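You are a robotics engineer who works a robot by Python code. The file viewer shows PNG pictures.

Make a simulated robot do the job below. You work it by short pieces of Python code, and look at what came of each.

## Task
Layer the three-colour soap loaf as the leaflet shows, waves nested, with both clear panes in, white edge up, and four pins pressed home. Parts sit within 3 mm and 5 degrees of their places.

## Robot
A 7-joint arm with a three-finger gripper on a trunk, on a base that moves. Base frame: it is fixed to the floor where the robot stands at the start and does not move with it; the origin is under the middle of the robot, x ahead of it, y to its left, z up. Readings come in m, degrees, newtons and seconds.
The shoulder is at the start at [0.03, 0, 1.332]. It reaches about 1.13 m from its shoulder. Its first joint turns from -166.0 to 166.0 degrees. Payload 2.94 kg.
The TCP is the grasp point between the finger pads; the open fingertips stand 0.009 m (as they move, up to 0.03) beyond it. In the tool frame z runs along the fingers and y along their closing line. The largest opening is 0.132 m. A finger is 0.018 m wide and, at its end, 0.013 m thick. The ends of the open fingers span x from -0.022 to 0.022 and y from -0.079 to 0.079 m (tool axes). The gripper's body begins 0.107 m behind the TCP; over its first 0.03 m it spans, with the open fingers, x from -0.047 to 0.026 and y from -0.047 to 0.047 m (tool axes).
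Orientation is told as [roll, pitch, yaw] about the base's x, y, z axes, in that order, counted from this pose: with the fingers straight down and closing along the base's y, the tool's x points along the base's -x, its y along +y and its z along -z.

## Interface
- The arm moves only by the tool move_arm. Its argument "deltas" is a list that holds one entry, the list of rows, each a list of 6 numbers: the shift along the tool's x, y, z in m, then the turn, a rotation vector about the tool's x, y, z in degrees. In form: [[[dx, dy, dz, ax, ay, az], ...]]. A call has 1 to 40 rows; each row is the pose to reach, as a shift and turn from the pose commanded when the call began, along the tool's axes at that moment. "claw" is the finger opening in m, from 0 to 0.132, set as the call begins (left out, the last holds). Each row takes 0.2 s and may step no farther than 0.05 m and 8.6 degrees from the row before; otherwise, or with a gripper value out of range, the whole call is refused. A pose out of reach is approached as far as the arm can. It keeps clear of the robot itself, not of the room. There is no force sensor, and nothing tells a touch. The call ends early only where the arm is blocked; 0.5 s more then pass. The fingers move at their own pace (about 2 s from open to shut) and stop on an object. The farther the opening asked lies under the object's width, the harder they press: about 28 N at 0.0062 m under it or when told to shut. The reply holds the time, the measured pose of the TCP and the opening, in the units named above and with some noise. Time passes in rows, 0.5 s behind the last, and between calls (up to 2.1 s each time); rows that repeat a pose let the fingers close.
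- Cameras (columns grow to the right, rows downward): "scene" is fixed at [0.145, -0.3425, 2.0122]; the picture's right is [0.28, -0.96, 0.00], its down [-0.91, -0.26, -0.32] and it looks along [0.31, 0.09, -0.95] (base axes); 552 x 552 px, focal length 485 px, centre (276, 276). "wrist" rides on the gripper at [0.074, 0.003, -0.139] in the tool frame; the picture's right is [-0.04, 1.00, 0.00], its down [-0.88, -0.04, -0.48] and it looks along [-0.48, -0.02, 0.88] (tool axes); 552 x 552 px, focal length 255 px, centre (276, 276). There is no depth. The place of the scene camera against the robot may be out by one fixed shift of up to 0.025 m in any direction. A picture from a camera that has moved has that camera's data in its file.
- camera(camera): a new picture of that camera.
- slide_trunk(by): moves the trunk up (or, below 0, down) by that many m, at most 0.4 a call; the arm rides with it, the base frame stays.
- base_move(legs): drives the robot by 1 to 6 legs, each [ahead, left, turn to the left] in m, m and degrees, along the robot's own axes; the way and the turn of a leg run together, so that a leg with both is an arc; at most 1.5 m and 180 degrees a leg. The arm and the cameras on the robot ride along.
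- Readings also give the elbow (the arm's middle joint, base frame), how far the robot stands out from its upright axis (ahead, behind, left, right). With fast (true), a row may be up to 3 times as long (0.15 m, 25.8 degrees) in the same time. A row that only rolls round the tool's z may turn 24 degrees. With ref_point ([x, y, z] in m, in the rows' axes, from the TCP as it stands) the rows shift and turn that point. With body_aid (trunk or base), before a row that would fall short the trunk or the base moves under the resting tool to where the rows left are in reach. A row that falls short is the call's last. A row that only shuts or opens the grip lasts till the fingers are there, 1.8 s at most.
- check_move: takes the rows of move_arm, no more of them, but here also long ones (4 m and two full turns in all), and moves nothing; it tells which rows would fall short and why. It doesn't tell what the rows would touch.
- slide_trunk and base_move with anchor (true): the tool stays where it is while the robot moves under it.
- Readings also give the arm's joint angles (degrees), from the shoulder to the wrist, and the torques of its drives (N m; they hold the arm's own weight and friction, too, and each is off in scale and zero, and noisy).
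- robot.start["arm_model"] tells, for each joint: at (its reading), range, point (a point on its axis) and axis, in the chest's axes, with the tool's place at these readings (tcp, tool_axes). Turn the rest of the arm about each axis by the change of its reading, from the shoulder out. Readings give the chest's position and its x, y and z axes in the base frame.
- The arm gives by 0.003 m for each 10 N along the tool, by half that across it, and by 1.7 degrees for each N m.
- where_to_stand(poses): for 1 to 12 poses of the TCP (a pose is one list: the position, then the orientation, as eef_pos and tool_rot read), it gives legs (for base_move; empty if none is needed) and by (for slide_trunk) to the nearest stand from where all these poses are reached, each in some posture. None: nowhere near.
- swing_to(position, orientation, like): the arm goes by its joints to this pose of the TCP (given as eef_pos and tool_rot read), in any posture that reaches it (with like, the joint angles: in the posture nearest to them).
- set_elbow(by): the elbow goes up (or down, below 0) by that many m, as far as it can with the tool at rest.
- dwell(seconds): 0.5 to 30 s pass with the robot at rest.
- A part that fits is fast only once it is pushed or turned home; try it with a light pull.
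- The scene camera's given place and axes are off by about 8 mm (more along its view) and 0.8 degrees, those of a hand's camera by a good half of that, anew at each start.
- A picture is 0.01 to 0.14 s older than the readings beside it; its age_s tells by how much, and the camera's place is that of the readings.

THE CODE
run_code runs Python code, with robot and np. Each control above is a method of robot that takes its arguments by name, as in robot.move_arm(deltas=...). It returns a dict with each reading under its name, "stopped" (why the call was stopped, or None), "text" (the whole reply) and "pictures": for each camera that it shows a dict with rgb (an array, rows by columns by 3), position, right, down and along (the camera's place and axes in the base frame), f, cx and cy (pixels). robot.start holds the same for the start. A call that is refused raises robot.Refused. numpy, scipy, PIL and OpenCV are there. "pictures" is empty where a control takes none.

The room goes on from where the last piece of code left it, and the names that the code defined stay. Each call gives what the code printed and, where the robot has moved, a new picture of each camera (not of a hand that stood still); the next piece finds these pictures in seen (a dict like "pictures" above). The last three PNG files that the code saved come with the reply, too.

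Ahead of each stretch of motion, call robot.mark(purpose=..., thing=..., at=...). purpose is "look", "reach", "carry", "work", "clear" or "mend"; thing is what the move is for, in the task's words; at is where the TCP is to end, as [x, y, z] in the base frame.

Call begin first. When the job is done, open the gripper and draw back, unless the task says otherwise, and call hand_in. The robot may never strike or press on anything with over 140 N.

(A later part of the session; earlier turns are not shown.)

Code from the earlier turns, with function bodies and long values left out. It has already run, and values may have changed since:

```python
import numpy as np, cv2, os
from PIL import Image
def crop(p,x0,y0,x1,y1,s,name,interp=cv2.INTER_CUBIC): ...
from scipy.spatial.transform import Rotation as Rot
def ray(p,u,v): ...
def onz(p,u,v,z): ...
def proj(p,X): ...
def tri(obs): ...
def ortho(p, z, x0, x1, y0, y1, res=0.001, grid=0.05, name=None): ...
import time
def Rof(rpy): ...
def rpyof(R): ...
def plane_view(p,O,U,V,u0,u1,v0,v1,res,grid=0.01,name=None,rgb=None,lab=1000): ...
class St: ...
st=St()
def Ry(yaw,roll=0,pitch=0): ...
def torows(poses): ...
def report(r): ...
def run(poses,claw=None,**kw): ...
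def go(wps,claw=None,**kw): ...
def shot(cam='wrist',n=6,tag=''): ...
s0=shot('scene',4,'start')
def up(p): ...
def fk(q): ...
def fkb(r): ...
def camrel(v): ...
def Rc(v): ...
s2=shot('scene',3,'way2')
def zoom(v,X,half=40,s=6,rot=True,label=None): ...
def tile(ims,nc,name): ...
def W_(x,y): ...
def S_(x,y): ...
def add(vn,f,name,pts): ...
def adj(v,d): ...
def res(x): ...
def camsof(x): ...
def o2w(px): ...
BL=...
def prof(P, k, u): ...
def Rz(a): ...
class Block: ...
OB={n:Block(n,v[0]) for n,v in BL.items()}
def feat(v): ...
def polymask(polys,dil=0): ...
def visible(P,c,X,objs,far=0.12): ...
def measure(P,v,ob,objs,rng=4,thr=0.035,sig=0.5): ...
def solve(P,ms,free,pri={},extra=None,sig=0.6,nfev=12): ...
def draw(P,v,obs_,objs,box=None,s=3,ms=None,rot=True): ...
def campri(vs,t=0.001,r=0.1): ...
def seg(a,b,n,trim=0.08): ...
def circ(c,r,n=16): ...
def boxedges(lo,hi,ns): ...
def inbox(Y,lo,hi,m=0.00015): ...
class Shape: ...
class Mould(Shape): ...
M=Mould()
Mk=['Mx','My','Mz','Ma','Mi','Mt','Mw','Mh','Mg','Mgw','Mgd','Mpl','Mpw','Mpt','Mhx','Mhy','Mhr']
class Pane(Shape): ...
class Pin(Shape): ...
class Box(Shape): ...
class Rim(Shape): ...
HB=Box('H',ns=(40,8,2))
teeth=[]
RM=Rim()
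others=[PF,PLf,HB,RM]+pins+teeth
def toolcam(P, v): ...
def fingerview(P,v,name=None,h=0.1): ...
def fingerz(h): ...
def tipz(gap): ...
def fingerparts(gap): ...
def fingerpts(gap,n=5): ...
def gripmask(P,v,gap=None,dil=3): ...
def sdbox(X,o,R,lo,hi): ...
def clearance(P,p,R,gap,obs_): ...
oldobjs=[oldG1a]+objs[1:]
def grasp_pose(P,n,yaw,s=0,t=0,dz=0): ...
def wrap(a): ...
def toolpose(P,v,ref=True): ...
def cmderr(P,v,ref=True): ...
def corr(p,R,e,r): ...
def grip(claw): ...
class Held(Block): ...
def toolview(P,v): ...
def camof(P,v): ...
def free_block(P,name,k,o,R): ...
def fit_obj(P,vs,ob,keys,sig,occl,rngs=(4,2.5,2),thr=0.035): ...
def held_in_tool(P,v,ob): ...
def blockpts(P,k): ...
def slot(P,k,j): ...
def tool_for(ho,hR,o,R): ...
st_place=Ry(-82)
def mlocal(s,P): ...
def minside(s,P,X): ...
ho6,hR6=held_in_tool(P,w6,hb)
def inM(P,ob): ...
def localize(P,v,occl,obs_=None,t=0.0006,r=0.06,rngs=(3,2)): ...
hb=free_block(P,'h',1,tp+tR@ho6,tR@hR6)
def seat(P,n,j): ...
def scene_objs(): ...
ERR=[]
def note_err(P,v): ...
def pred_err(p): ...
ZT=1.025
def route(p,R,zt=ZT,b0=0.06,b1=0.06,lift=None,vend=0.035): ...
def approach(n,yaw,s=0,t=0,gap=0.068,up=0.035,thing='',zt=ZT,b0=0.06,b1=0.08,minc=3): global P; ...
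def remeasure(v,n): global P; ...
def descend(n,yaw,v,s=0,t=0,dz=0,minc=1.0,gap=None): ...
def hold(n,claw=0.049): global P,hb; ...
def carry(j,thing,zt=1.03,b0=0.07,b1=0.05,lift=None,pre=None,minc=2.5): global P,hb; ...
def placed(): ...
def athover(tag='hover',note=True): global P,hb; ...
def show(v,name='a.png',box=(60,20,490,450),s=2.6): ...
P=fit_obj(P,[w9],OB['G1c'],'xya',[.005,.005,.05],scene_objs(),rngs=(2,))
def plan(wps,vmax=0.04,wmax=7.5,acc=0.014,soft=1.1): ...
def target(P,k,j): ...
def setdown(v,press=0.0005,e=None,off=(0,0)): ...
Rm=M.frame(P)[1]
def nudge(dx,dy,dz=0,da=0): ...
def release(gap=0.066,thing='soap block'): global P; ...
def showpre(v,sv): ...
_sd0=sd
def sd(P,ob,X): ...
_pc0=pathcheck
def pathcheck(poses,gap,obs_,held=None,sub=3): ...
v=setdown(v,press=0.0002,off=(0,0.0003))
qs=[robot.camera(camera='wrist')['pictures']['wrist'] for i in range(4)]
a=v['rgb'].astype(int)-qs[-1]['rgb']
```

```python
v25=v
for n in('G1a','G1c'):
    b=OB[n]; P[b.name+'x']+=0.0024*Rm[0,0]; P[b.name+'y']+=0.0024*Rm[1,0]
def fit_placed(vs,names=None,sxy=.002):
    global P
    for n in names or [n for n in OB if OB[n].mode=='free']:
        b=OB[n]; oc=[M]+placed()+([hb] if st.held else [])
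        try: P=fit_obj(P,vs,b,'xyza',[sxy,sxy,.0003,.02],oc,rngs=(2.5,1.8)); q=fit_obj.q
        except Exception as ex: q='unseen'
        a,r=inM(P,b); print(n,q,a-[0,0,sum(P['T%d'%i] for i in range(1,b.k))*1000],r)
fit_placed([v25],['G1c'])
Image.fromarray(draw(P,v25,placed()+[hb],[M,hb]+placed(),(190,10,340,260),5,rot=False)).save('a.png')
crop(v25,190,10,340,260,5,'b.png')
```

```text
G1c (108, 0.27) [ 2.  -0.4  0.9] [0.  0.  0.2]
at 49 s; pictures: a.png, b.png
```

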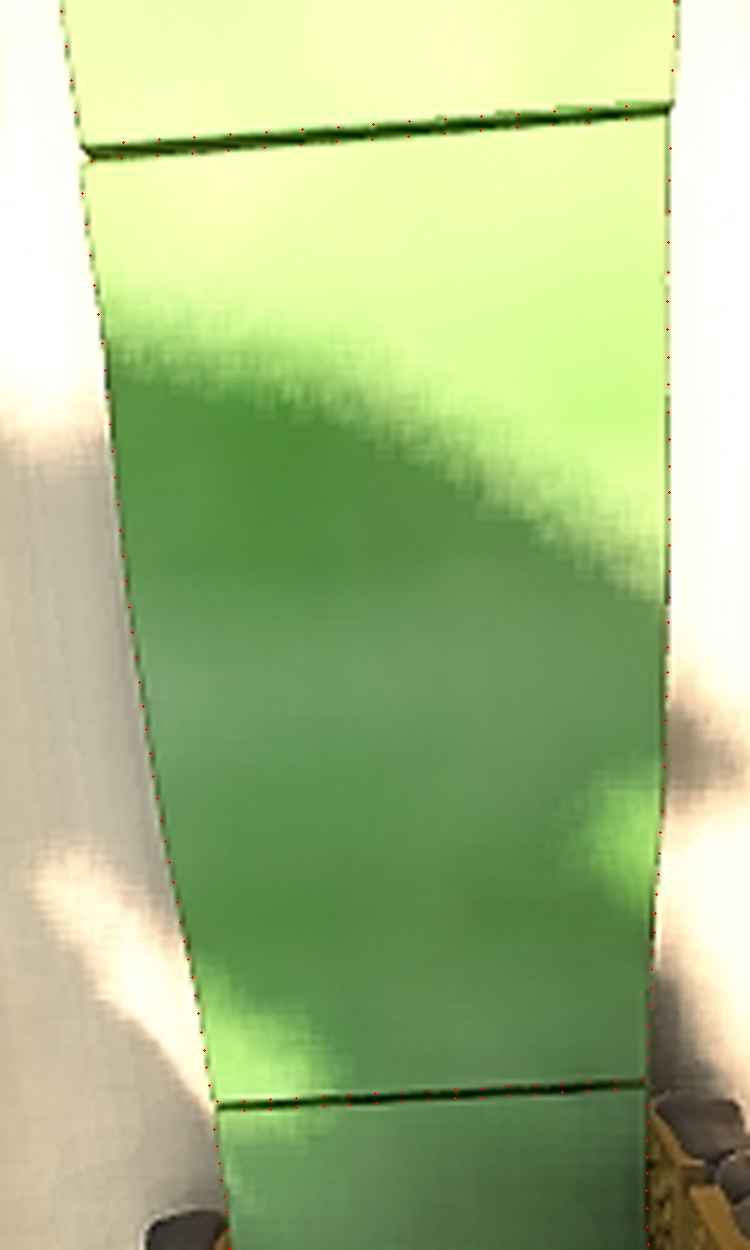

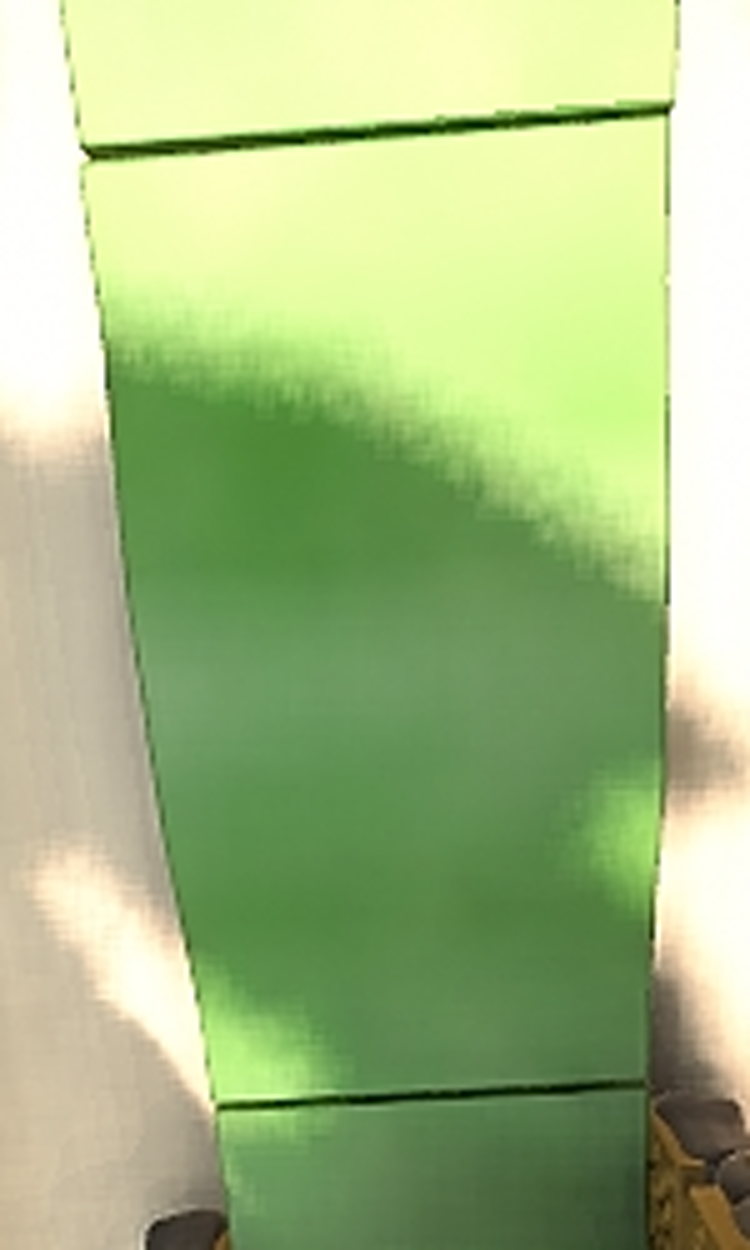

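```python
P[OB['G1a'].name+'x']-=0.0003*Rm[0,0]; P[OB['G1a'].name+'y']-=0.0003*Rm[1,0]
v=nudge(-0.0024,0.0006,-0.0006,-0.2); show(v)
```

```text
t 49.1 pos [0.516, -0.5744, 0.908] rot [-0.2, 0.1, -82.4] gap 0.0538 err mm [-2.   0.2  2.5] deg [-0.26 -0.06 -0.11] stopped None
nudge loc [-0.2  0.1  0. ] fit (87, 0.22) slip [-0.2  0.  -0. ] [ 0.01  0.   -0.02]
 in mould [-92.2   0.4   0.4] [-0.19 -0.2  -0.13] cmd err [-1.3  0.2  4.5] [-0.18 -0.2   0.02] [-31.25, -28.36, -15.11]
at 49 s; pictures: scene, wrist, a.png
```

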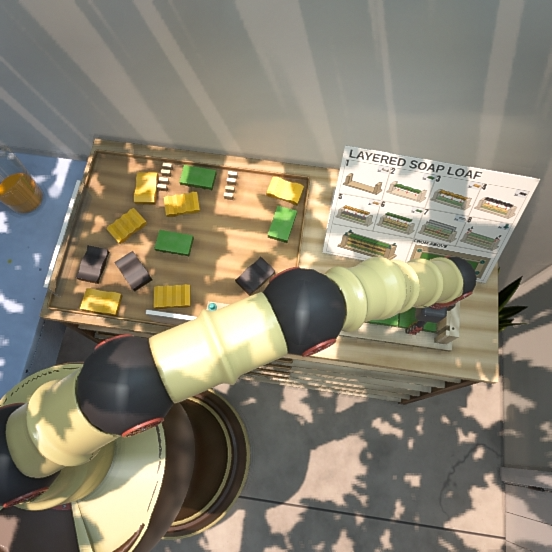

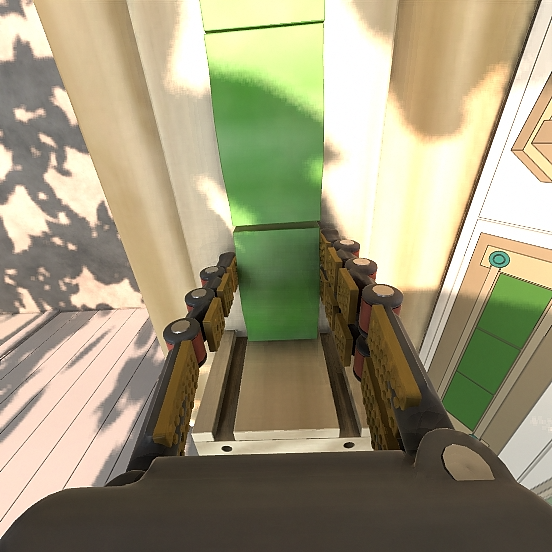

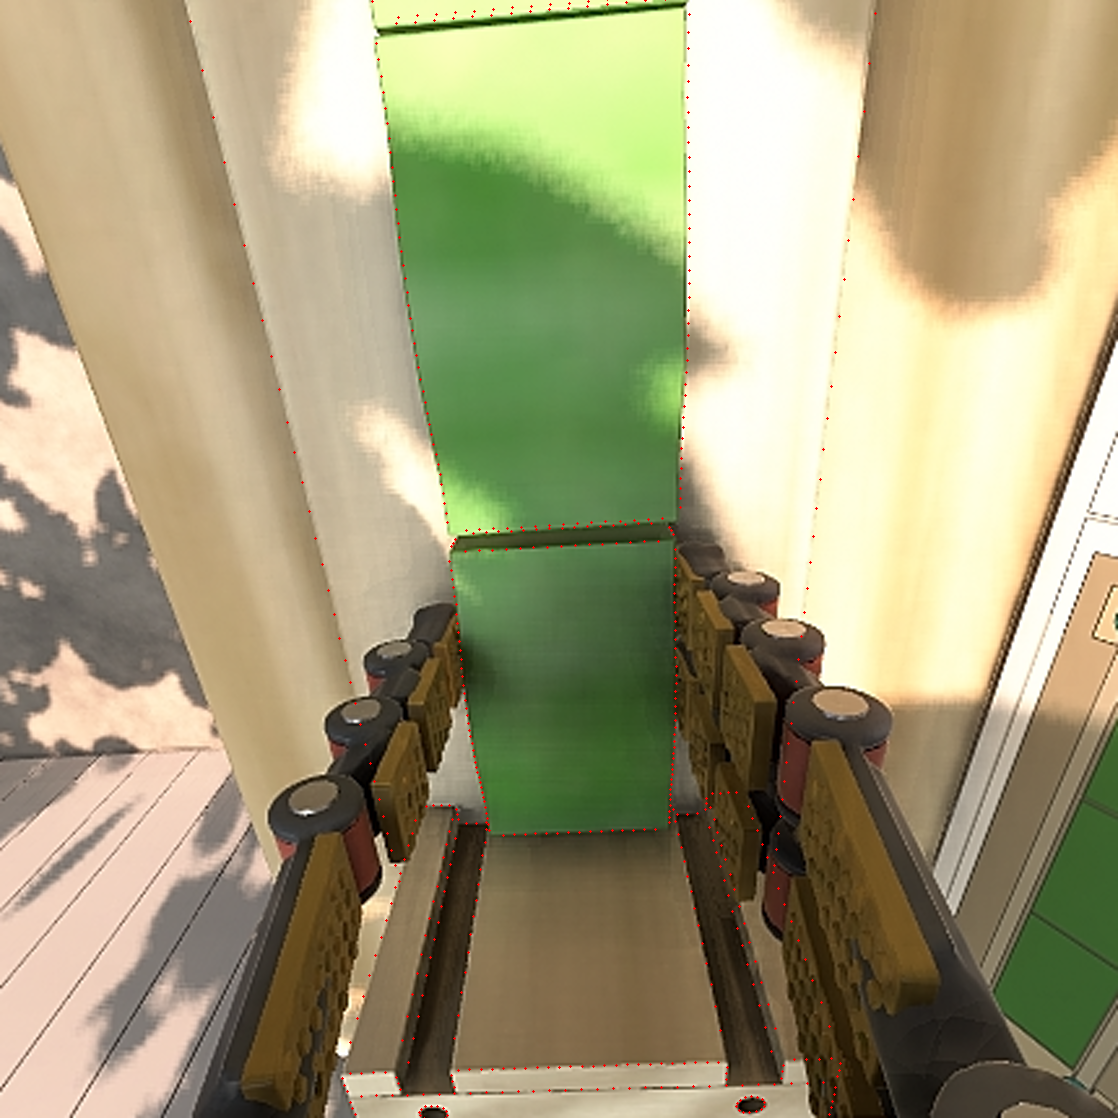

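```python
v26=v
def setM(P,b,x,y,z=None,a=None):
    o,R=M.frame(P); q=o+R@[x,y,0]; P[b.name+'x'],P[b.name+'y']=q[:2]
    if z is not None: P[b.name+'z']=o[2]+z
    if a is not None: P[b.name+'a']=P['Ma']+np.radians(a)
setM(P,OB['G1a'],0.0897,-0.0005,0); setM(P,OB['G1c'],0,-0.0001,0)
def loc2(P,v,obs_,occl,t=0.002,r=0.15,rngs=(7,4,2.5,2)):
    pri=campri([v],t,r); P=dict(P)
    for k in pri: P[k]=0.
    for rng in rngs:
        oc=occl(P) if callable(occl) else occl
        ms=[m for o in obs_ for m in [measure(P,v,o,oc,rng,thr=0.02)] if m]
        P=solve(P,ms,list(pri),pri)
    n=sum(len(m['ii']) for m in ms); J=solve.last.jac; C=np.linalg.inv(J.T@J)
    loc2.d=(np.round([P[k]*1000 for k in pri if k[-2]=='t'],1),np.round([np.degrees(P[k]) for k in pri if k[-2]=='r'],2),n,round(float(np.sqrt(2*solve.last.cost/n)),2),np.round(np.sqrt(np.diag(C))[::2]*1000,2))
    return P
def heldocc(v,k):
    def f(P):
        tp,tR=toolpose(P,v); return [M,free_block(P,'h',k,tp+tR@st.ho,tR@st.hR)]+placed()
    return f
for vv in(st.views[24],v25,v26):
    for obs_ in([M],[M]+placed()):
        Q=loc2(P,vv,obs_,heldocc(vv,1)); tp,tR=toolpose(Q,vv); hb=free_block(Q,'h',1,tp+tR@st.ho2,tR@st.hR2)
        print(vv['tag'],len(obs_),loc2.d,inM(Q,hb),np.round(cmderr(Q,vv)[0]*1000,1),np.round((np.array(vv['r']['eef_pos'])-vv['cp'])*1000,1))
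    Image.fromarray(draw(Q,vv,[M,hb]+placed(),[M,hb]+placed(),(150,10,410,460),2.8,rot=False)).save('v%d.png'%vv['idx'])
```

```text
hover G1b 1 (array([-0.1, -0.5,  1.2]), array([0.16, 0.03, 0.06]), 216, 0.32, array([0.39, 0.47, 0.29])) (array([-87.1,   0.5,  26.6]), array([-0.34, -0.11, -0.2 ])) [-1.9 -0.4  3.5] [-1.5 -0.7  2.9]
hover G1b 3 (array([ 0. , -0.4,  0.9]), array([0.07, 0.06, 0.03]), 358, 0.29, array([0.3 , 0.33, 0.17])) (array([-87.3,   0.5,  26.4]), array([-0.3 , -0.02, -0.23])) [-1.9 -0.5  3.2] [-1.5 -0.7  2.9]
set G1b 1 (array([-1.5, -1.5, -0.2]), array([ 0.1 ,  0.06, -0.02]), 181, 0.34, array([0.34, 0.44, 0.23])) (array([-89. ,  -0.5,   0.7]), array([-0.25, -0.25,  0.35])) [-1.3  1.   4.2] [-2.   1.   2.9]
set G1b 3 (array([-1.3, -1. , -0.6]), array([-0.07,  0.07, -0.06]), 302, 0.36, array([0.26, 0.31, 0.16])) (array([-89. ,  -0.6,   0.6]), array([-0.21, -0.09,  0.31])) [-1.2  1.   4. ] [-2.   1.   2.9]
nudge G1b 1 (array([-0.2, -0.1,  0.2]), array([ 0.13, -0.01, -0.06]), 185, 0.34, array([0.33, 0.43, 0.23])) (array([-92.1,   0.4,   0.5]), array([-0.21, -0.29, -0.16])) [-1.3  0.3  4.6] [-2.   0.2  2.5]
nudge G1b 3 (array([ 0.1, -0.6, -0.4]), array([ 0.03,  0.03, -0.13]), 315, 0.33, array([0.26, 0.29, 0.14])) (array([-92.9,   0.5,  -0. ]), array([-0.15, -0.21, -0.24])) [-1.2 -0.5  4.1] [-2.   0.2  2.5]
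at 49 s; pictures: v24.png, v25.png, v26.png
```

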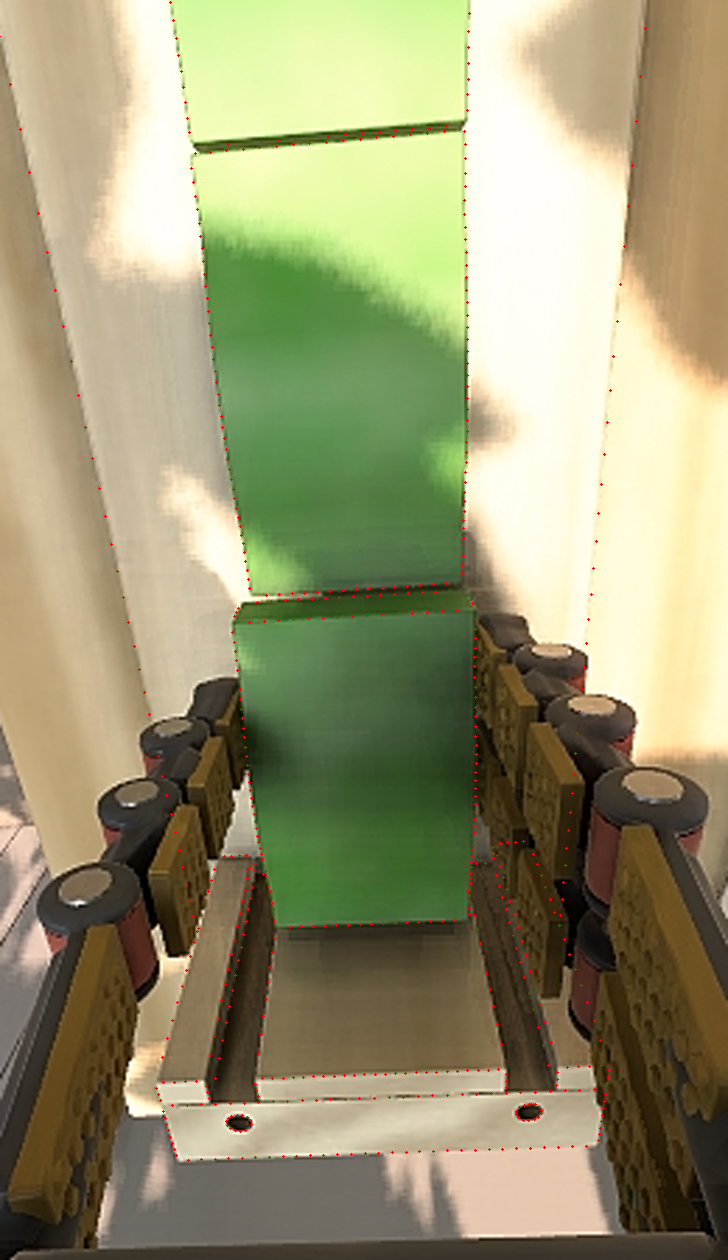

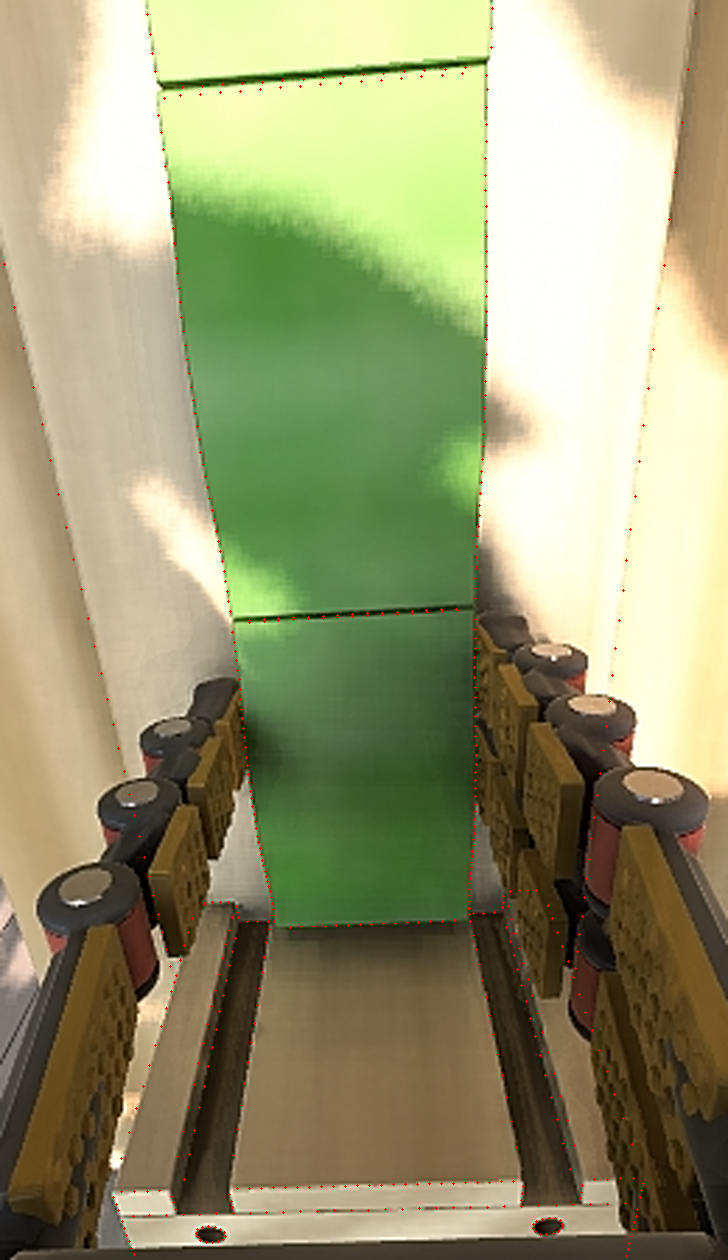

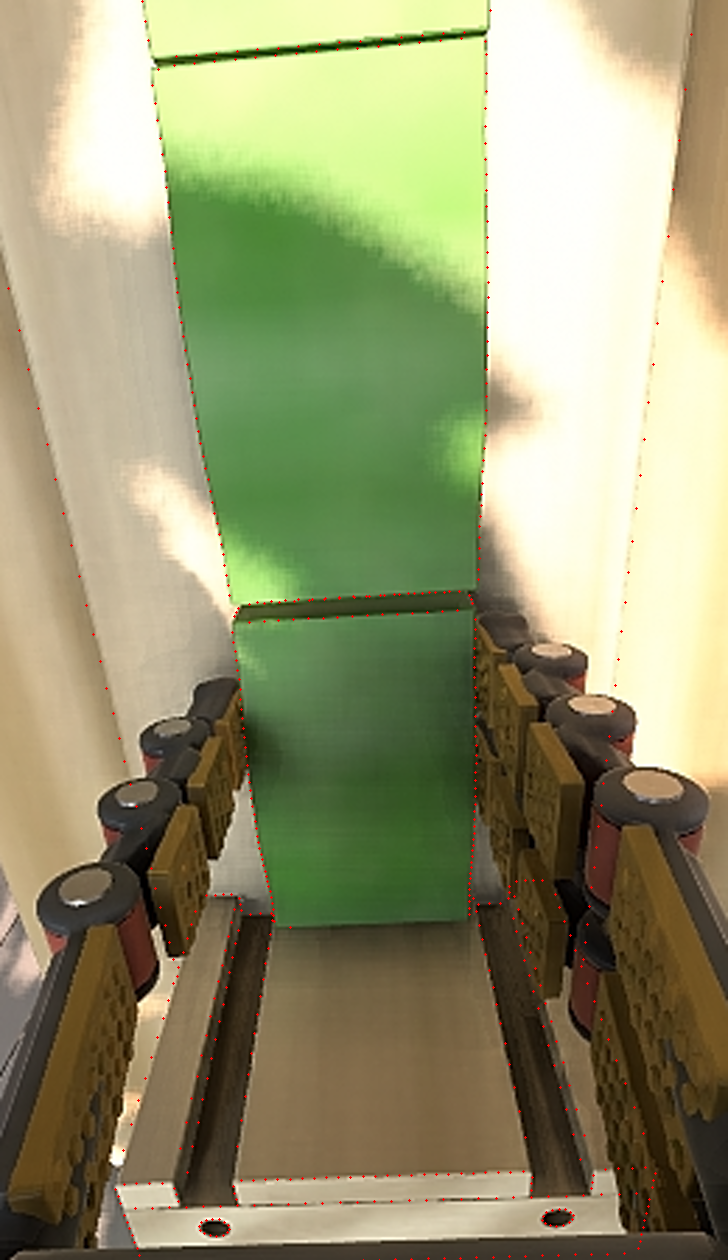

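```python
wv=[x for x in st.views if x['cam']=='wrist']
def eefres(Q,vs,s=0.0007):
    r=[]
    for x in vs:
        tp,tR=toolpose(Q,x); r.append((tp+tR@[Q['ex'],Q['ey'],Q['ez']]-x['r']['eef_pos'])/s)
    return np.concatenate(r)
P.update(ex=0,ey=0,ez=0.0007)
oldG={n:Block(n,BL[n][0]) for n in BL}
V=lambda i:st.views[i]
trayviews={0:oldobjs,2:oldobjs,4:oldobjs,6:list(oldG.values()),8:list(oldG.values())[1:],14:list(oldG.values())[1:],16:[b for n,b in oldG.items() if n not in('G1a','G1c')],21:[b for n,b in oldG.items() if n not in('G1a','G1c')],23:[b for n,b in oldG.items() if n[1]!='1']}
mouldviews={10:[],12:[],13:['G1a'],17:['G1a'],18:['G1a'],19:['G1a'],20:['G1a','G1c'],24:['G1a','G1c'],25:[],26:[]}
hoof={10:ho6,12:ho6,13:None,17:[-.0003,-.0004,.0317],18:[-.0003,-.0004,.0317],19:[-.0003,-.0004,.0317],20:None,24:st.ho,25:st.ho,26:st.ho}
for i in list(trayviews)+list(mouldviews):
    if i in mouldviews:
        def oc(Q,i=i):
            tp,tR=toolpose(Q,V(i)); l=[M]+[OB[n] for n in mouldviews[i]]
            return l+([free_block(Q,'h',1,tp+tR@hoof[i],tR@st.hR)] if hoof[i] is not None else [])
        P=loc2(P,V(i),[M]+[OB[n] for n in mouldviews[i]],oc,t=0.0015,r=0.1,rngs=(5,3))
def collect():
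    ms=[]
    for i,l in trayviews.items():
        ms+=[m for o in l+([M] if i in(0,2) else []) for m in [measure(P,V(i),o,l+others+[M],2.5)] if m]
    for sv_ in(s0,s2): ms+=[m for o in oldobjs+([M] if sv_ is s2 else []) for m in [measure(P,sv_,o,oldobjs+others+[M],2)] if m]
    ms+=[m for o in [M,OB['G1a'],OB['G1c']] for m in [measure(P,V(22),o,[M]+placed(),2)] if m]
    for i,l in mouldviews.items():
        tp,tR=toolpose(P,V(i)); oc=[M]+[OB[n] for n in l]+([free_block(P,'h',1,tp+tR@hoof[i],tR@st.hR)] if hoof[i] is not None else [])
        ms+=[m for o in [M]+[OB[n] for n in l] for m in [measure(P,V(i),o,oc,2.2,thr=0.02)] if m]
    return ms
vs=[V(i) for i in list(trayviews)+list(mouldviews)]
t0=time.time()
for it in range(2):
    MSall=collect()
    pri=campri(vs,0.001,0.08); free=list(pri)
    pri.update(mtx=(0.002,0.002),mty=(0,0.0005)); pri.update({k:(P[k],0.002) for k in Mk})
    free+=Mk+['L','W','T1','T2','T3','T4','T5','ex','ey','ez']+[n+k for n in('G1am','G1cm') for k in 'xyza']+[n+k for n in list(OB)+['G1o'] for k in 'xya']+['zf','mrx','mry','mrz','mtx','mty']+['sc'+k for k in('tx','ty','tz','rx','ry','rz')]
    P=solve(P,MSall,free,pri,nfev=4,extra=lambda Q:np.r_[(Q['G1amz']-Q['Mz'])/0.0001,(Q['G1cmz']-Q['Mz'])/0.0001,eefres(Q,vs)])
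    print(time.time()-t0)
print({k:round(float(P[k])*1000,1) for k in free if k[:3] not in OB and k[0]!='v'},np.degrees(P['Ma']),inM(P,OB['G1a']),inM(P,OB['G1c']))
for x in vs: print(x['idx'],x['tag'],'cam',np.round([P['v%dt%s'%(x['idx'],k)]*1000 for k in 'xyz'],1),np.round([np.degrees(P['v%dr%s'%(x['idx'],k)]) for k in 'xyz'],2),'eef',np.round(eefres(P,[x],0.001),1),'cmd',np.round(cmderr(P,x)[0]*1000,1))
```

```text
75.83703875541687
147.31979417800903
{'Mx': 506.5, 'My': -500.2, 'Mz': 878.1, 'Ma': 1711.7, 'Mi': 136.6, 'Mt': 29.1, 'Mw': 51.8, 'Mh': 85.8, 'Mg': 34.6, 'Mgw': 11.6, 'Mgd': 8.0, 'Mpl': 179.7, 'Mpw': 64.1, 'Mpt': 15.6, 'Mhx': 152.0, 'Mhy': 34.4, 'Mhr': 3.0, 'Mh2': 85.3, 'L': 88.8, 'W': 53.9, 'T1': 15.1, 'T2': 15.3, 'T3': 20.6, 'T4': 9.4, 'T5': 18.0, 'ex': 0.2, 'ey': -0.7, 'ez': 0.3, 'G1ox': 689.8, 'G1oy': 266.4, 'G1oa': 284.3, 'zf': 865.4, 'mrx': 3.5, 'mry': -8.2, 'mrz': 10.2, 'mtx': 2.4, 'mty': -0.5, 'sctx': 4.6, 'scty': 7.4, 'sctz': 19.8, 'scrx': -4.1, 'scry': -4.0, 'scrz': 3.0} 98.07177974403743 (array([90.3, -0.4,  0.1]), array([ 0.  ,  0.  , -0.14])) (array([-0. , -0.2,  0. ]), array([0.  , 0.  , 0.13]))
0 start cam [0.4 0.2 0.6] [ 0.01 -0.03  0.03] eef [-0.5 -0.5  0.3] cmd [-0.3  0.2  0.6]
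2 way1 cam [ 0.3 -1.3  0.4] [0.05 0.03 0.07] eef [0.2 0.4 1.2] cmd [-4.1  1.7  1.7]
4 way2 cam [-0.9 -0.1 -0.2] [-0.01  0.04  0.05] eef [ 1.7  0.6 -1.4] cmd [-1.2  0.4  0.4]
6 pre G1a cam [-0.7 -0.3  0.1] [-0.03  0.03 -0.03] eef [-0.2  0.6 -1.3] cmd [-1.   1.5 -0.7]
8 down G1a cam [-0.4 -0.4  0.2] [-0.09  0.03 -0.03] eef [-0.4 -1.   0.3] cmd [-2.2  0.1 -0.7]
14 pre G1c cam [ 0.3 -0.4  0.4] [-0.05  0.08 -0.03] eef [ 0.1 -0.3  0.2] cmd [-1.1 -0.6  1.5]
16 held G1c cam [0.1 0.3 1.2] [-0.    0.01  0.01] eef [-0.3  0.4  0.4] cmd [-0.5 -0.5  1. ]
21 pre G1b cam [-0.3 -0.1  0. ] [-0.04  0.06  0.03] eef [ 0.6  0.4 -0.8] cmd [-2.2  0.8  3.4]
23 held G1b cam [-0.4 -0.4  0.7] [0.09 0.04 0.02] eef [0.6 0.1 0.1] cmd [-1.8  0.4  1.5]
10 hover G1a cam [ 0.4 -0.3 -0.7] [ 0.02 -0.01 -0.04] eef [-0.6 -0.  -0.7] cmd [-1.   0.1  2.3]
12 set G1a cam [ 0.4 -0.5 -0.2] [ 0.01 -0.03 -0.03] eef [-0.1 -1.1  0.9] cmd [-0.2  0.6  4.1]
13 rel G1a cam [ 0.1  1.1 -0.3] [-0.02 -0.02 -0.01] eef [-0.5  0.9 -0.8] cmd [-0.8  0.6  2.6]
17 hover G1c cam [-1.   0.1 -0.9] [-0.06 -0.   -0.04] eef [-0.6  0.1  0.6] cmd [-1.6  0.6  3.8]
18 set G1c cam [-0.7 -0.6  0.3] [0.   0.02 0.07] eef [-0.   0.8 -0.4] cmd [-0.  -0.7  4.8]
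19 nudge G1c cam [ 0.3 -0.3  0.2] [-0.05  0.01 -0.03] eef [ 0.3  0.2 -0.2] cmd [ 0.6 -0.7  4.3]
20 rel G1c cam [ 0.6 -0.3 -1.2] [-0.01  0.01  0.  ] eef [ 0.   0.3 -0.1] cmd [-0.3 -0.2  2.4]
24 hover G1b cam [ 0.4 -0.2  0.6] [-0.   -0.02  0.04] eef [-0.5  0.3 -0.2] cmd [-1.3 -0.5  3. ]
25 set G1b cam [-1.  -1.2 -0.8] [-0.02 -0.   -0.03] eef [0.6 0.1 0.6] cmd [-0.6  1.   3.8]
26 nudge G1b cam [ 0.3  0.1 -0.4] [-0.01 -0.04 -0.06] eef [ 0.6 -0.1  1.3] cmd [-0.7  0.1  4.1]
at 49 s; pictures: none, as the robot has not moved
```

```python
def fuse(P,v):
    tp,tR=toolpose(P,v,False); d=0.5*(np.array(v['r']['eef_pos'])-tR@[P['ex'],P['ey'],P['ez']]-tp)
    for k,x in zip('xyz',d): P['v%dt%s'%(v['idx'],k)]=x; P['v%dr%s'%(v['idx'],k)]=0.
    v['d0']=d
_shot0=shot
def shot(cam='wrist',n=6,tag=''):
    v=_shot0(cam,n,tag)
    if cam=='wrist': fuse(P,v)
    return v
def localize(P,v,occl,obs_=None,t=0.0006,r=0.06,rngs=(5,3,2)):
    pri=campri([v],0.0006,0.06)
    for k,x in zip('xyz',v.get('d0',(0,0,0))): pri['v%dt%s'%(v['idx'],k)]=(x,0.0006)
    for rng in rngs:
        ms=[m for o in (obs_ or [M]+placed()) for m in [measure(P,v,o,occl,rng,thr=0.02)] if m]
        for m in ms: m['w']=1 if m['ob'] is M else 0.6
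        P=solve(P,ms,list(pri),pri)
    localize.d=np.round([(P[k]-pri[k][0])*1000 for k in pri if k[-2]=='t'],1)
    return P
ERR.clear()
for i in(2,4,6,8,14,16,21,23,10,13,17,20,24,25,26): note_err(P,V(i))
st.ho[2]=0.0310+0.0007
v=nudge(0.0016,-0.0002,0,0.1); show(v)
```

```text
t 49.7 pos [0.5157, -0.5725, 0.9107] rot [-0.3, 0.0, -82.3] gap 0.0538 err mm [-2.3  0.5  5.2] deg [-0.37  0.03 -0.11] stopped None
nudge loc [ 0.6 -0.4 -1.1] fit (69, 0.25) slip [-0.6 -0.2 -0.2] [-0.01 -0.09 -0.15]
 in mould [-91.    0.3  -0.2] [-0.16 -0.11 -0.11] cmd err [-0.6 -0.3  4. ] [-0.18 -0.16 -0.15] [-30.88, -28.44, -15.01]
at 50 s; pictures: scene, wrist, a.png
```

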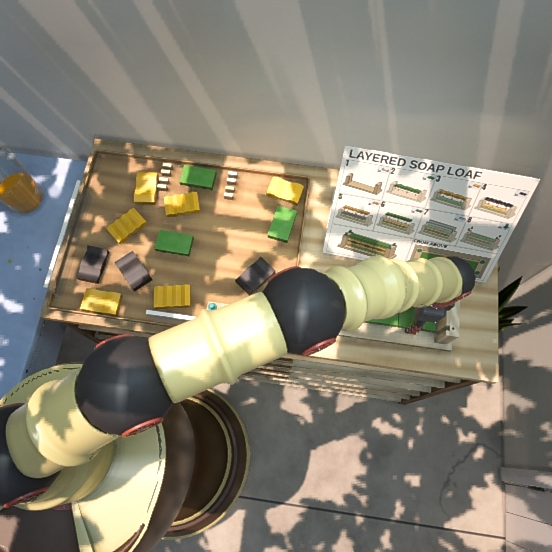

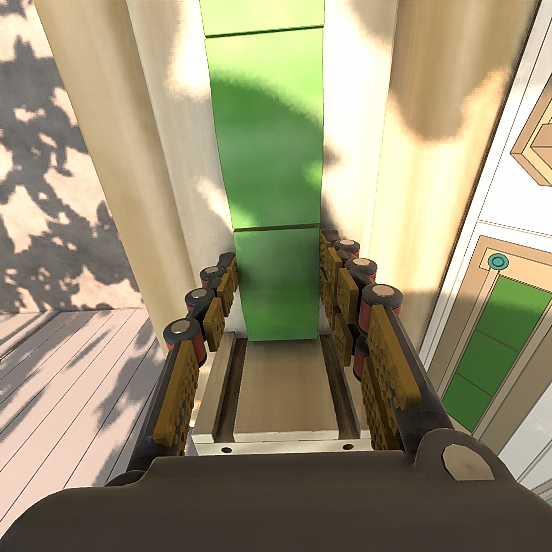

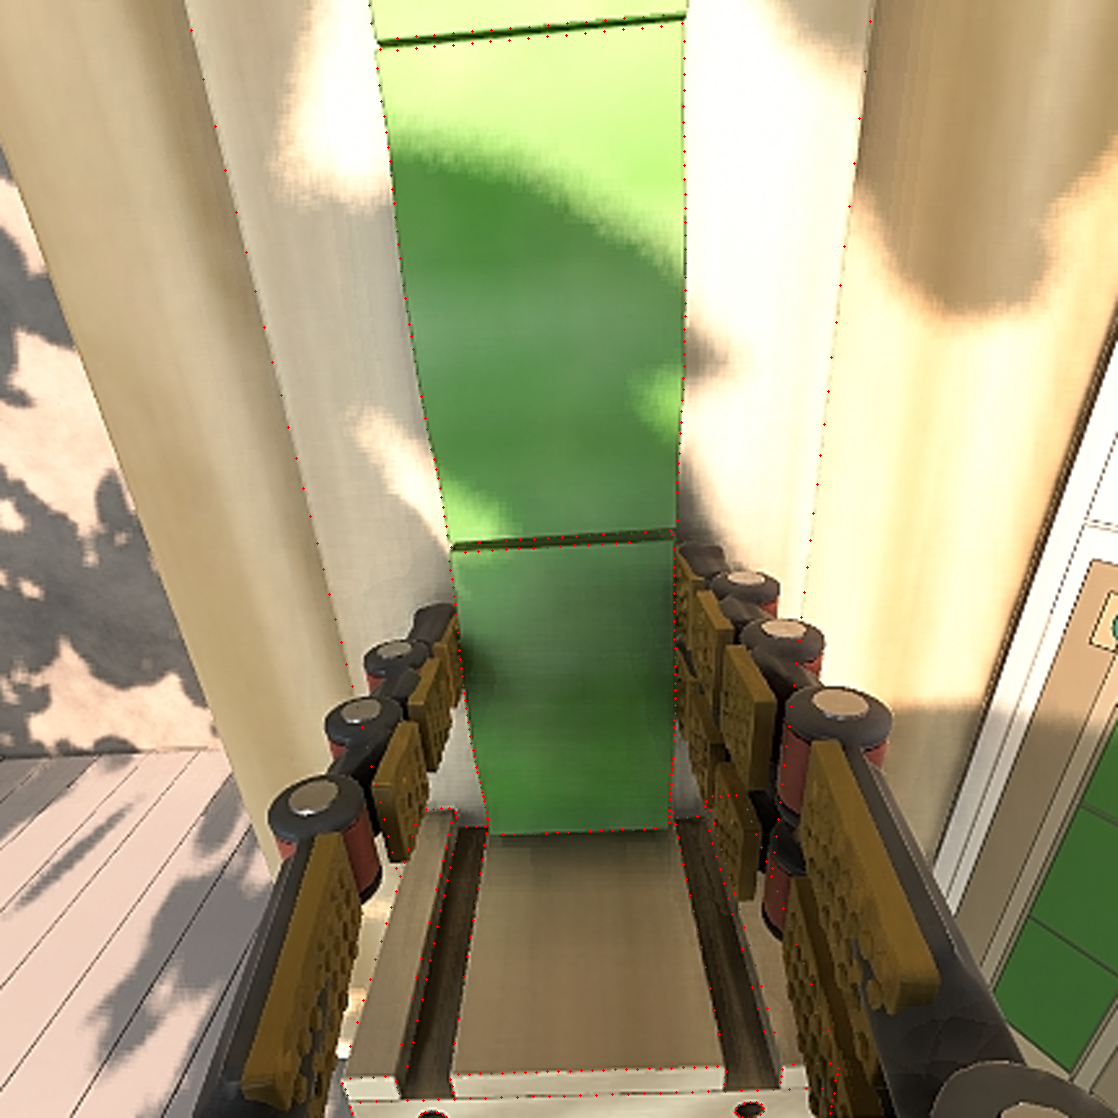

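```python
vr=release(thing='green bottom-layer soap block')
# refit rack, rim, panes and pins with the later views
P['N3z']=P['N2z']
tv=[(V(i),l) for i,l in trayviews.items()]+[(s0,oldobjs),(s2,oldobjs)]
for rng in(3,2):
    ms=[m for x,l in tv for o in others for m in [measure(P,x,o,l+others+[M],rng if x['cam']=='wrist' else 2,thr=0.03)] if m]
    free=[a+b for a in('PF','PL') for b in'xyza']+['PL','PT','PS','NH','Nr','NR','Nc','Hx','Hy','Ha','Hl','Hw','Hh','Kl','Kw','Kh','Rx','Ry','Ra','Rl','Rw','Rh','Rt']+['N%d%s'%(i,k) for i in range(4) for k in 'xyz']+['K%d%s'%(i,k) for i in range(8) for k in 'xy']
    P=solve(P,ms,free,{k:(P[k],0.003 if k[-1]!='a' else 0.03) for k in free},nfev=4)
print({k:round(float(P[k])*1000,1) for k in free})
def cl(n,yaw,s=0,t=0,gap=0.066,dz=0): return clearance(P,*grasp_pose(P,n,yaw,s,t,dz),gap,scene_objs())
for s in(0.016,0.018,0.02,0.022): print('Y2a',s,cl('Y2a',15.2,s))
for s in(0,0.008,0.014):
    for g in(0.062,0.064): print('Y2b',s,g,cl('Y2b',86.9,s,0,g))
for n in('Y2b','Y2c','G5a','G5b'):
    o,R=OB[n].frame(P); C=np.array([[a*P['L']/2,b*P['W']/2,0.003] for a in(-1,1) for b in(-1,1)])@R.T+o; print(n,np.round(sd(P,RM,C)*1000,1))
```

```text
t 50.4 pos [0.5159, -0.572, 0.908] rot [-0.5, 0.2, -82.4] gap 0.0656 err mm [-2.1  1.   2.5] deg [-0.2   0.25 -0.21] stopped None
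released G1b loc [ 0.3 -0.6  0.2] (108, 0.24) [-90.6   0.3   0.1] [ 0.    0.   -0.24] cmd err [-1.1  0.3  3. ]
{'PFx': 359.4, 'PFy': -116.9, 'PFz': 949.7, 'PFa': 1711.1, 'PLx': 469.5, 'PLy': 293.0, 'PLz': 949.2, 'PLa': 138.9, 'PL': 286.7, 'PT': 9.7, 'PS': 4.1, 'NH': 17.9, 'Nr': 6.5, 'NR': 10.8, 'Nc': 0.5, 'Hx': 417.1, 'Hy': -170.6, 'Ha': 1713.7, 'Hl': 163.0, 'Hw': 28.1, 'Hh': 13.3, 'Kl': 23.7, 'Kw': 10.1, 'Kh': 19.0, 'Rx': 559.8, 'Ry': 24.1, 'Ra': 1712.9, 'Rl': 294.9, 'Rw': 225.7, 'Rh': 11.9, 'Rt': 1.3, 'N0x': 407.9, 'N0y': -103.1, 'N0z': 880.8, 'N1x': 414.0, 'N1y': -148.2, 'N1z': 879.7, 'N2x': 420.5, 'N2y': -192.8, 'N2z': 879.5, 'N3x': 426.9, 'N3y': -237.4, 'N3z': 879.3, 'K0x': 752.0, 'K0y': 142.3, 'K1x': 731.1, 'K1y': 139.3, 'K2x': 707.4, 'K2y': 136.0, 'K3x': 685.9, 'K3y': 136.9, 'K4x': 777.5, 'K4y': -35.9, 'K5x': 756.5, 'K5y': -39.1, 'K6x': 732.7, 'K6y': -42.3, 'K7x': 711.9, 'K7y': -45.2}
Y2a 0.016 [(3.3, 'K3'), (6.0, 'Y2a'), (7.1, 'Y4b')]
Y2a 0.018 [(5.3, 'K3'), (5.7, 'Y4b'), (6.0, 'Y2a')]
Y2a 0.02 [(4.8, 'Y4b'), (6.0, 'Y2a'), (7.3, 'K3')]
Y2a 0.022 [(4.7, 'Y4b'), (6.0, 'Y2a'), (9.3, 'K3')]
Y2b 0 0.062 [(1.9, 'rim'), (3.9, 'Y2b'), (6.7, 'G5b')]
Y2b 0 0.064 [(0.9, 'rim'), (4.9, 'Y2b'), (5.7, 'G5b')]
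Y2b 0.008 0.062 [(3.4, 'rim'), (3.9, 'Y2b'), (6.4, 'G5b')]
Y2b 0.008 0.064 [(2.4, 'rim'), (4.9, 'Y2b'), (5.4, 'G5b')]
Y2b 0.014 0.062 [(3.9, 'Y2b'), (4.6, 'rim'), (6.2, 'G5b')]
Y2b 0.014 0.064 [(3.6, 'rim'), (4.9, 'Y2b'), (5.2, 'G5b')]
Y2b [ 8.9 19.6 11.5 64.3]
Y2c [58.5  4.6 60.   6.1]
G5a [15.7 69.6 11.9 65.8]
G5b [31.4 84.7 17.5 70.7]
at 50 s; pictures: scene, wrist
```

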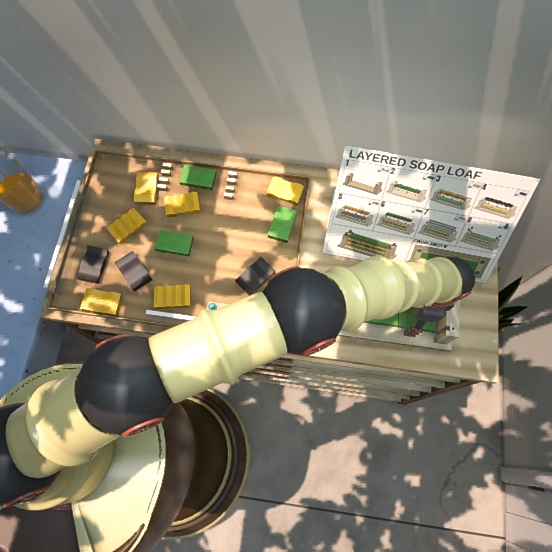

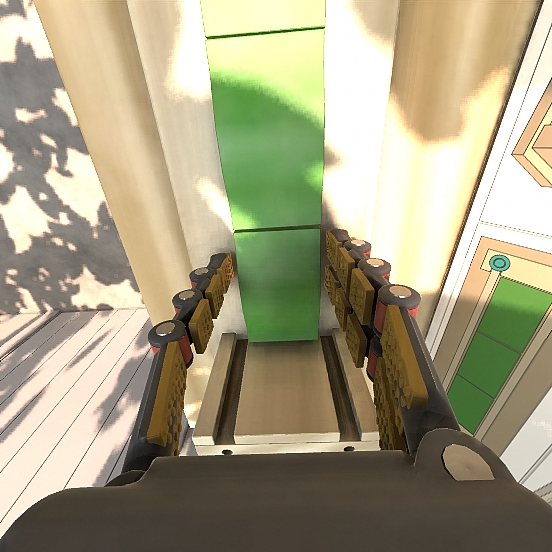

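```python
Y2='yellow second-layer soap block'
v,sv=approach('Y2a',15.2,0.018,gap=0.066,thing=Y2)
def locate_tray(v,n):
    global P
    l=[b for m,b in OB.items() if b.mode=='tray' and m!=n]+teeth+[HB]
    P=localize(P,v,scene_objs(),l,rngs=(4,2.5)); print('loc',localize.d)
    return remeasure(v,n)
locate_tray(v,'Y2a'); showpre(v,sv)
fit_placed([sv])
```

```text
25 [(5.6, 'G1bm', 0), (9.3, 'G1cm', 0), (21.2, 'Y2a', 24), (23.0, 'K3', 24)]
t 56.4 pos [0.6537, 0.1693, 0.9381] rot [0.2, -0.1, 15.0] gap 0.0656 err mm [-3.7  0.3  2.4] deg [-0.04 -0.09 -0.15] stopped None
loc [-0.  -0.1 -0.2]
Y2a shift mm [-0.   0.2] deg -0.03 fit (129, 0.24) cmd err [-3.6  0.9  1.6] [ 0.13 -0.27 -0.09]
G1a (119, 0.28) [88.6 -0.8  0.1] [ 0.    0.   -0.32]
G1b (145, 0.32) [-90.8  -0.    0. ] [ 0.    0.   -0.13]
G1c (133, 0.39) [ 0.6 -0.1 -0. ] [0.   0.   0.21]
at 56 s; pictures: scene, wrist, a.png, b.png
```

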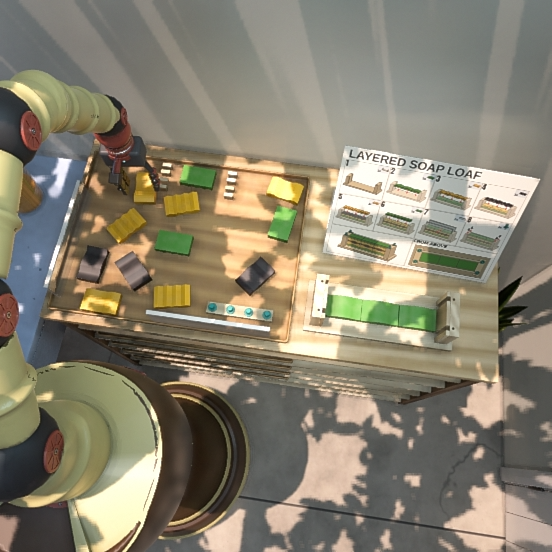

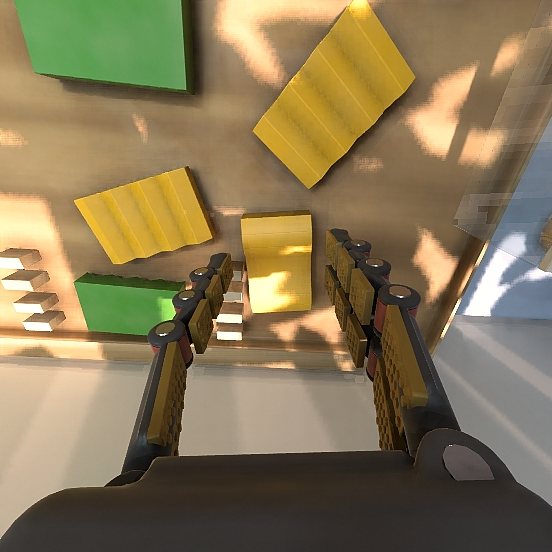

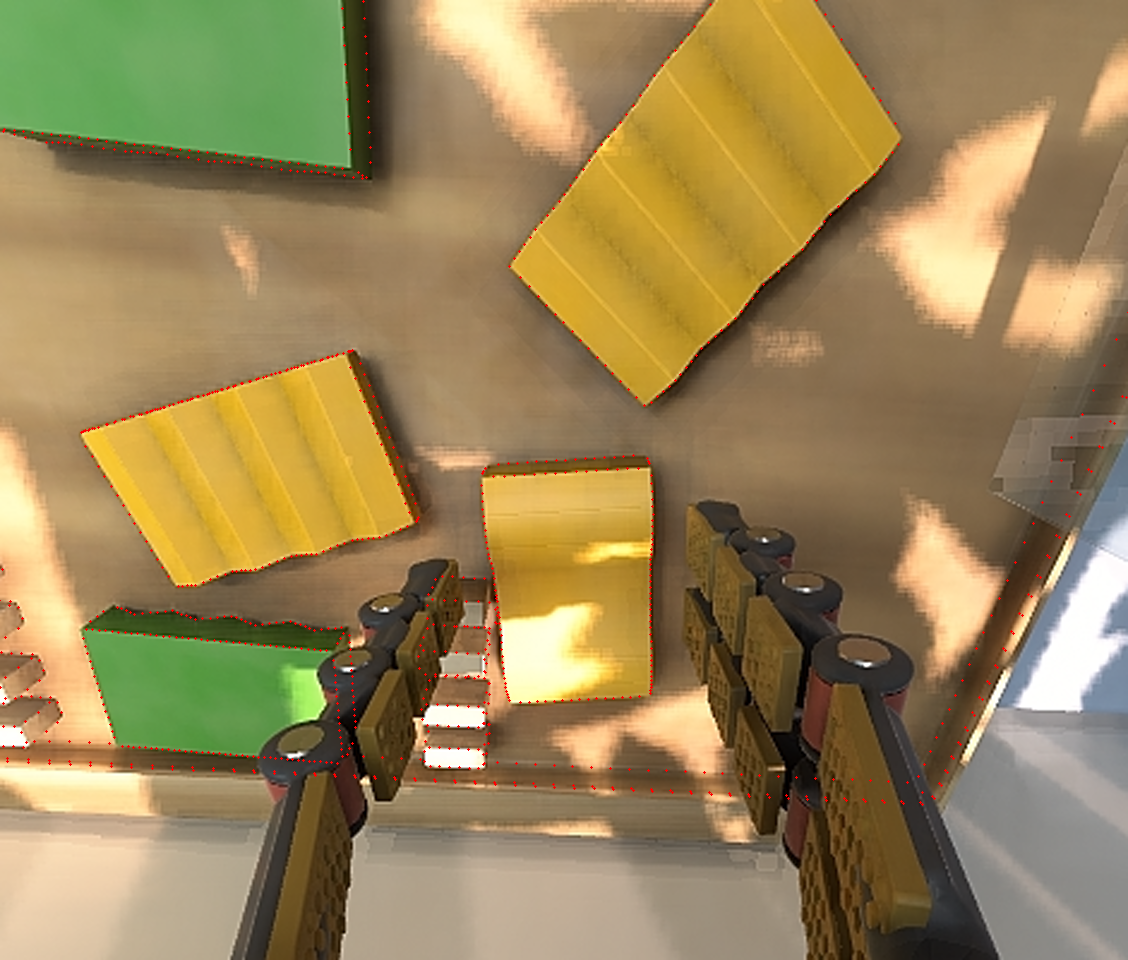

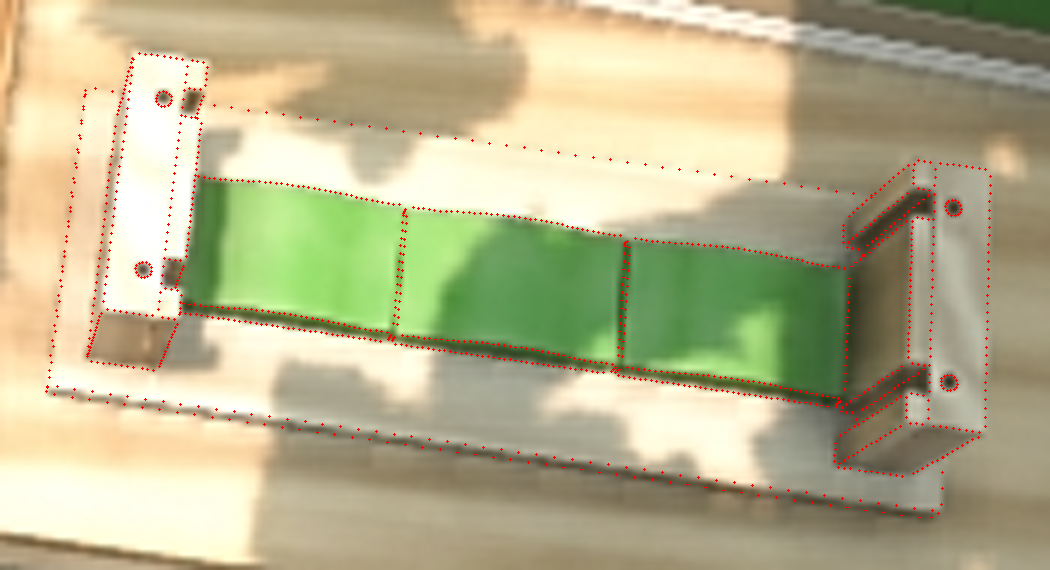

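```python
setM(P,OB['G1a'],0.0902,-0.0005,0,-0.15); setM(P,OB['G1c'],0.0003,-0.0002,0,0.13); setM(P,OB['G1b'],-0.0906,0.0002,0,-0.2)
def pred_err(p,yaw=None):
    yaw=rpyof(st.R)[2] if yaw is None else yaw
    f=lambda p,y:np.r_[np.array(p)/0.2,0.6*np.cos(np.radians(y)),0.6*np.sin(np.radians(y))]
    X=np.array([f(a[0],a[1]) for a in ERR]); E=np.array([np.r_[a[2],a[3]] for a in ERR]); mu=E.mean(0)
    kf=lambda A,B:(0.6*np.exp(-0.5*((A[:,None,:3]-B[None,:,:3])**2).sum(2))+0.4*np.exp(-0.5*((A[:,None]-B[None])**2).sum(2)))
    w=np.linalg.solve(kf(X,X)+0.3*np.eye(len(X)),kf(X,f(p,yaw)[None]))[:,0]
    e=mu+w@(E-mu); return e[:3],e[3:]
def side(sg):
    global st_place
    st.side=sg; st_place=Ry(-82 if sg>0 else 98)
def route(p,R,zt=ZT,b0=0.06,b1=0.06,lift=None,vend=0.035,mid=None):
    a=np.r_[st.p[:2],zt]
    if lift is not None: a[:2]+=lift
    w=[(a,st.R,b0),(np.r_[p[:2],zt],R,b1),(p,R,0,vend)]
    if mid is not None: w.insert(1,((w[0][0]+w[1][0])/2,Ry(mid),0.03))
    return plan(w,vmax=0.046,wmax=8)
def carry(j,thing,zt=1.03,b0=0.07,b1=0.05,lift=None,mid=None,minc=2.5,dx=None):
    global P,hb
    n=st.held;k=OB[n].k; o,R=target(P,k,j); st.last_in_row=(j==-st.side)
    d,dz=(-0.005,0.012) if j==st.side else (-0.004,0.012) if j==0 else (0.003,P['T%d'%k]+0.009)
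    d=d*st.side if dx is None else dx
    g,Rt=tool_for(st.ho,st.hR,o+R@[d,0,dz],R); p,Rt=corr(g,Rt,*pred_err(g,rpyof(Rt)[2]))
    pl=route(p,Rt,zt,b0,b1,lift,0.03,mid)
    ck=pathcheck(pl,0.054,[x for x in scene_objs() if x is not OB[n]],blockpts(P,k)@st.hR.T+st.ho); print(len(pl),ck)
    assert all(c[0]>minc or (c[2]<=1 and c[0]>0) for c in ck)
    t_=robot.check_move(deltas=[torows(pl)])['text']; assert t_.startswith('every'),t_
    robot.mark(purpose='carry',thing=thing,at=[float(x) for x in tool_for(st.ho,st.hR,o,R)[0]])
    run(pl); st.j=j
    return athover()
def setdown(v,press=0.0006,off=(0,0)):
    k=OB[st.held].k; o,R=target(P,k,st.j); e0,r0=cmderr(P,v); e1,r1=pred_err(st.p)
    e=0.6*e0+0.4*e1; r=0.5*(r0+r1)
    p,Rt=corr(*tool_for(st.ho2,st.hR2,o+R@[off[0],off[1],-press],R),e,r)
    h=st.p[2]-p[2]
    if st.last_in_row: w=[(p+[0,0,h-0.002],Rt,0.003,0.006),(p,Rt,0,0.010)]
    else: w=[(p+[0,0,h-0.003],Rt,0.004,0.01),(p,Rt,0,0.008)]
    run(plan(w))
    return athover('set',False)
def hold(n,claw=0.049):
    global P,hb
    grip(claw); gp=st.last['finger_gap']; assert 0.050<gp<0.057,gp
    v=shot('wrist',6,'held '+n); v['mask']=gripmask(P,v,0.053,2)
    l=[b for m,b in OB.items() if b.mode=='tray' and m!=n]+teeth+[HB]
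    try: P=localize(P,v,scene_objs(),l,rngs=(3,2))
    except Exception as ex: print('no loc')
    o,R=OB[n].frame(P); tp,tR=toolpose(P,v)
    y=(tR.T@(o-tp))[1]; hb=free_block(P,'h',OB[n].k,o-tR[:,1]*y,R)
    P=fit_obj(P,[v],hb,'xyzarp',[.003,.002,.0006,.03,.01,.006],[hb])
    st.ho,st.hR=held_in_tool(P,v,hb); st.held=n
    print('held',fit_obj.q,np.round(st.ho*1000,1),np.round(np.degrees(Rot.from_matrix(hb.frame(P)[1]@R.T).as_rotvec()),2),'moved',np.round((hb.frame(P)[0]-o)*1000,1),'err',np.round(note_err(P,v)[0]*1000,1))
    return v
side(-1)
descend('Y2a',15.2,v,0.018,0.001,dz=0.0008)
vh=hold('Y2a')
Image.fromarray(draw(P,vh,[hb],[hb],(180,180,400,380),5,rot=False)).save('b.png')
```

```text
[(5.0, 'Y2a'), (5.4, 'K3'), (6.7, 'Y4b')]
t 57.9 pos [0.6577, 0.1684, 0.9002] rot [-0.4, 0.0, 15.5] gap 0.0656 err mm [-1.6 -1.3  0.4] deg [-0.26 -0.38  0.12] stopped None
t 59.2 pos [0.6574, 0.1685, 0.9002] rot [-0.5, 0.1, 15.5] gap 0.0541 err mm [-1.9 -1.2  0.4] deg [-0.38 -0.31  0.12] stopped None
held (87, 0.23) [-16.6  -0.5  34.8] [-0.   -0.05  0.12] moved [-0.2 -0.5 -0.1] err [-2.3  0.5  0.4]
at 59 s; pictures: scene, wrist, b.png
```

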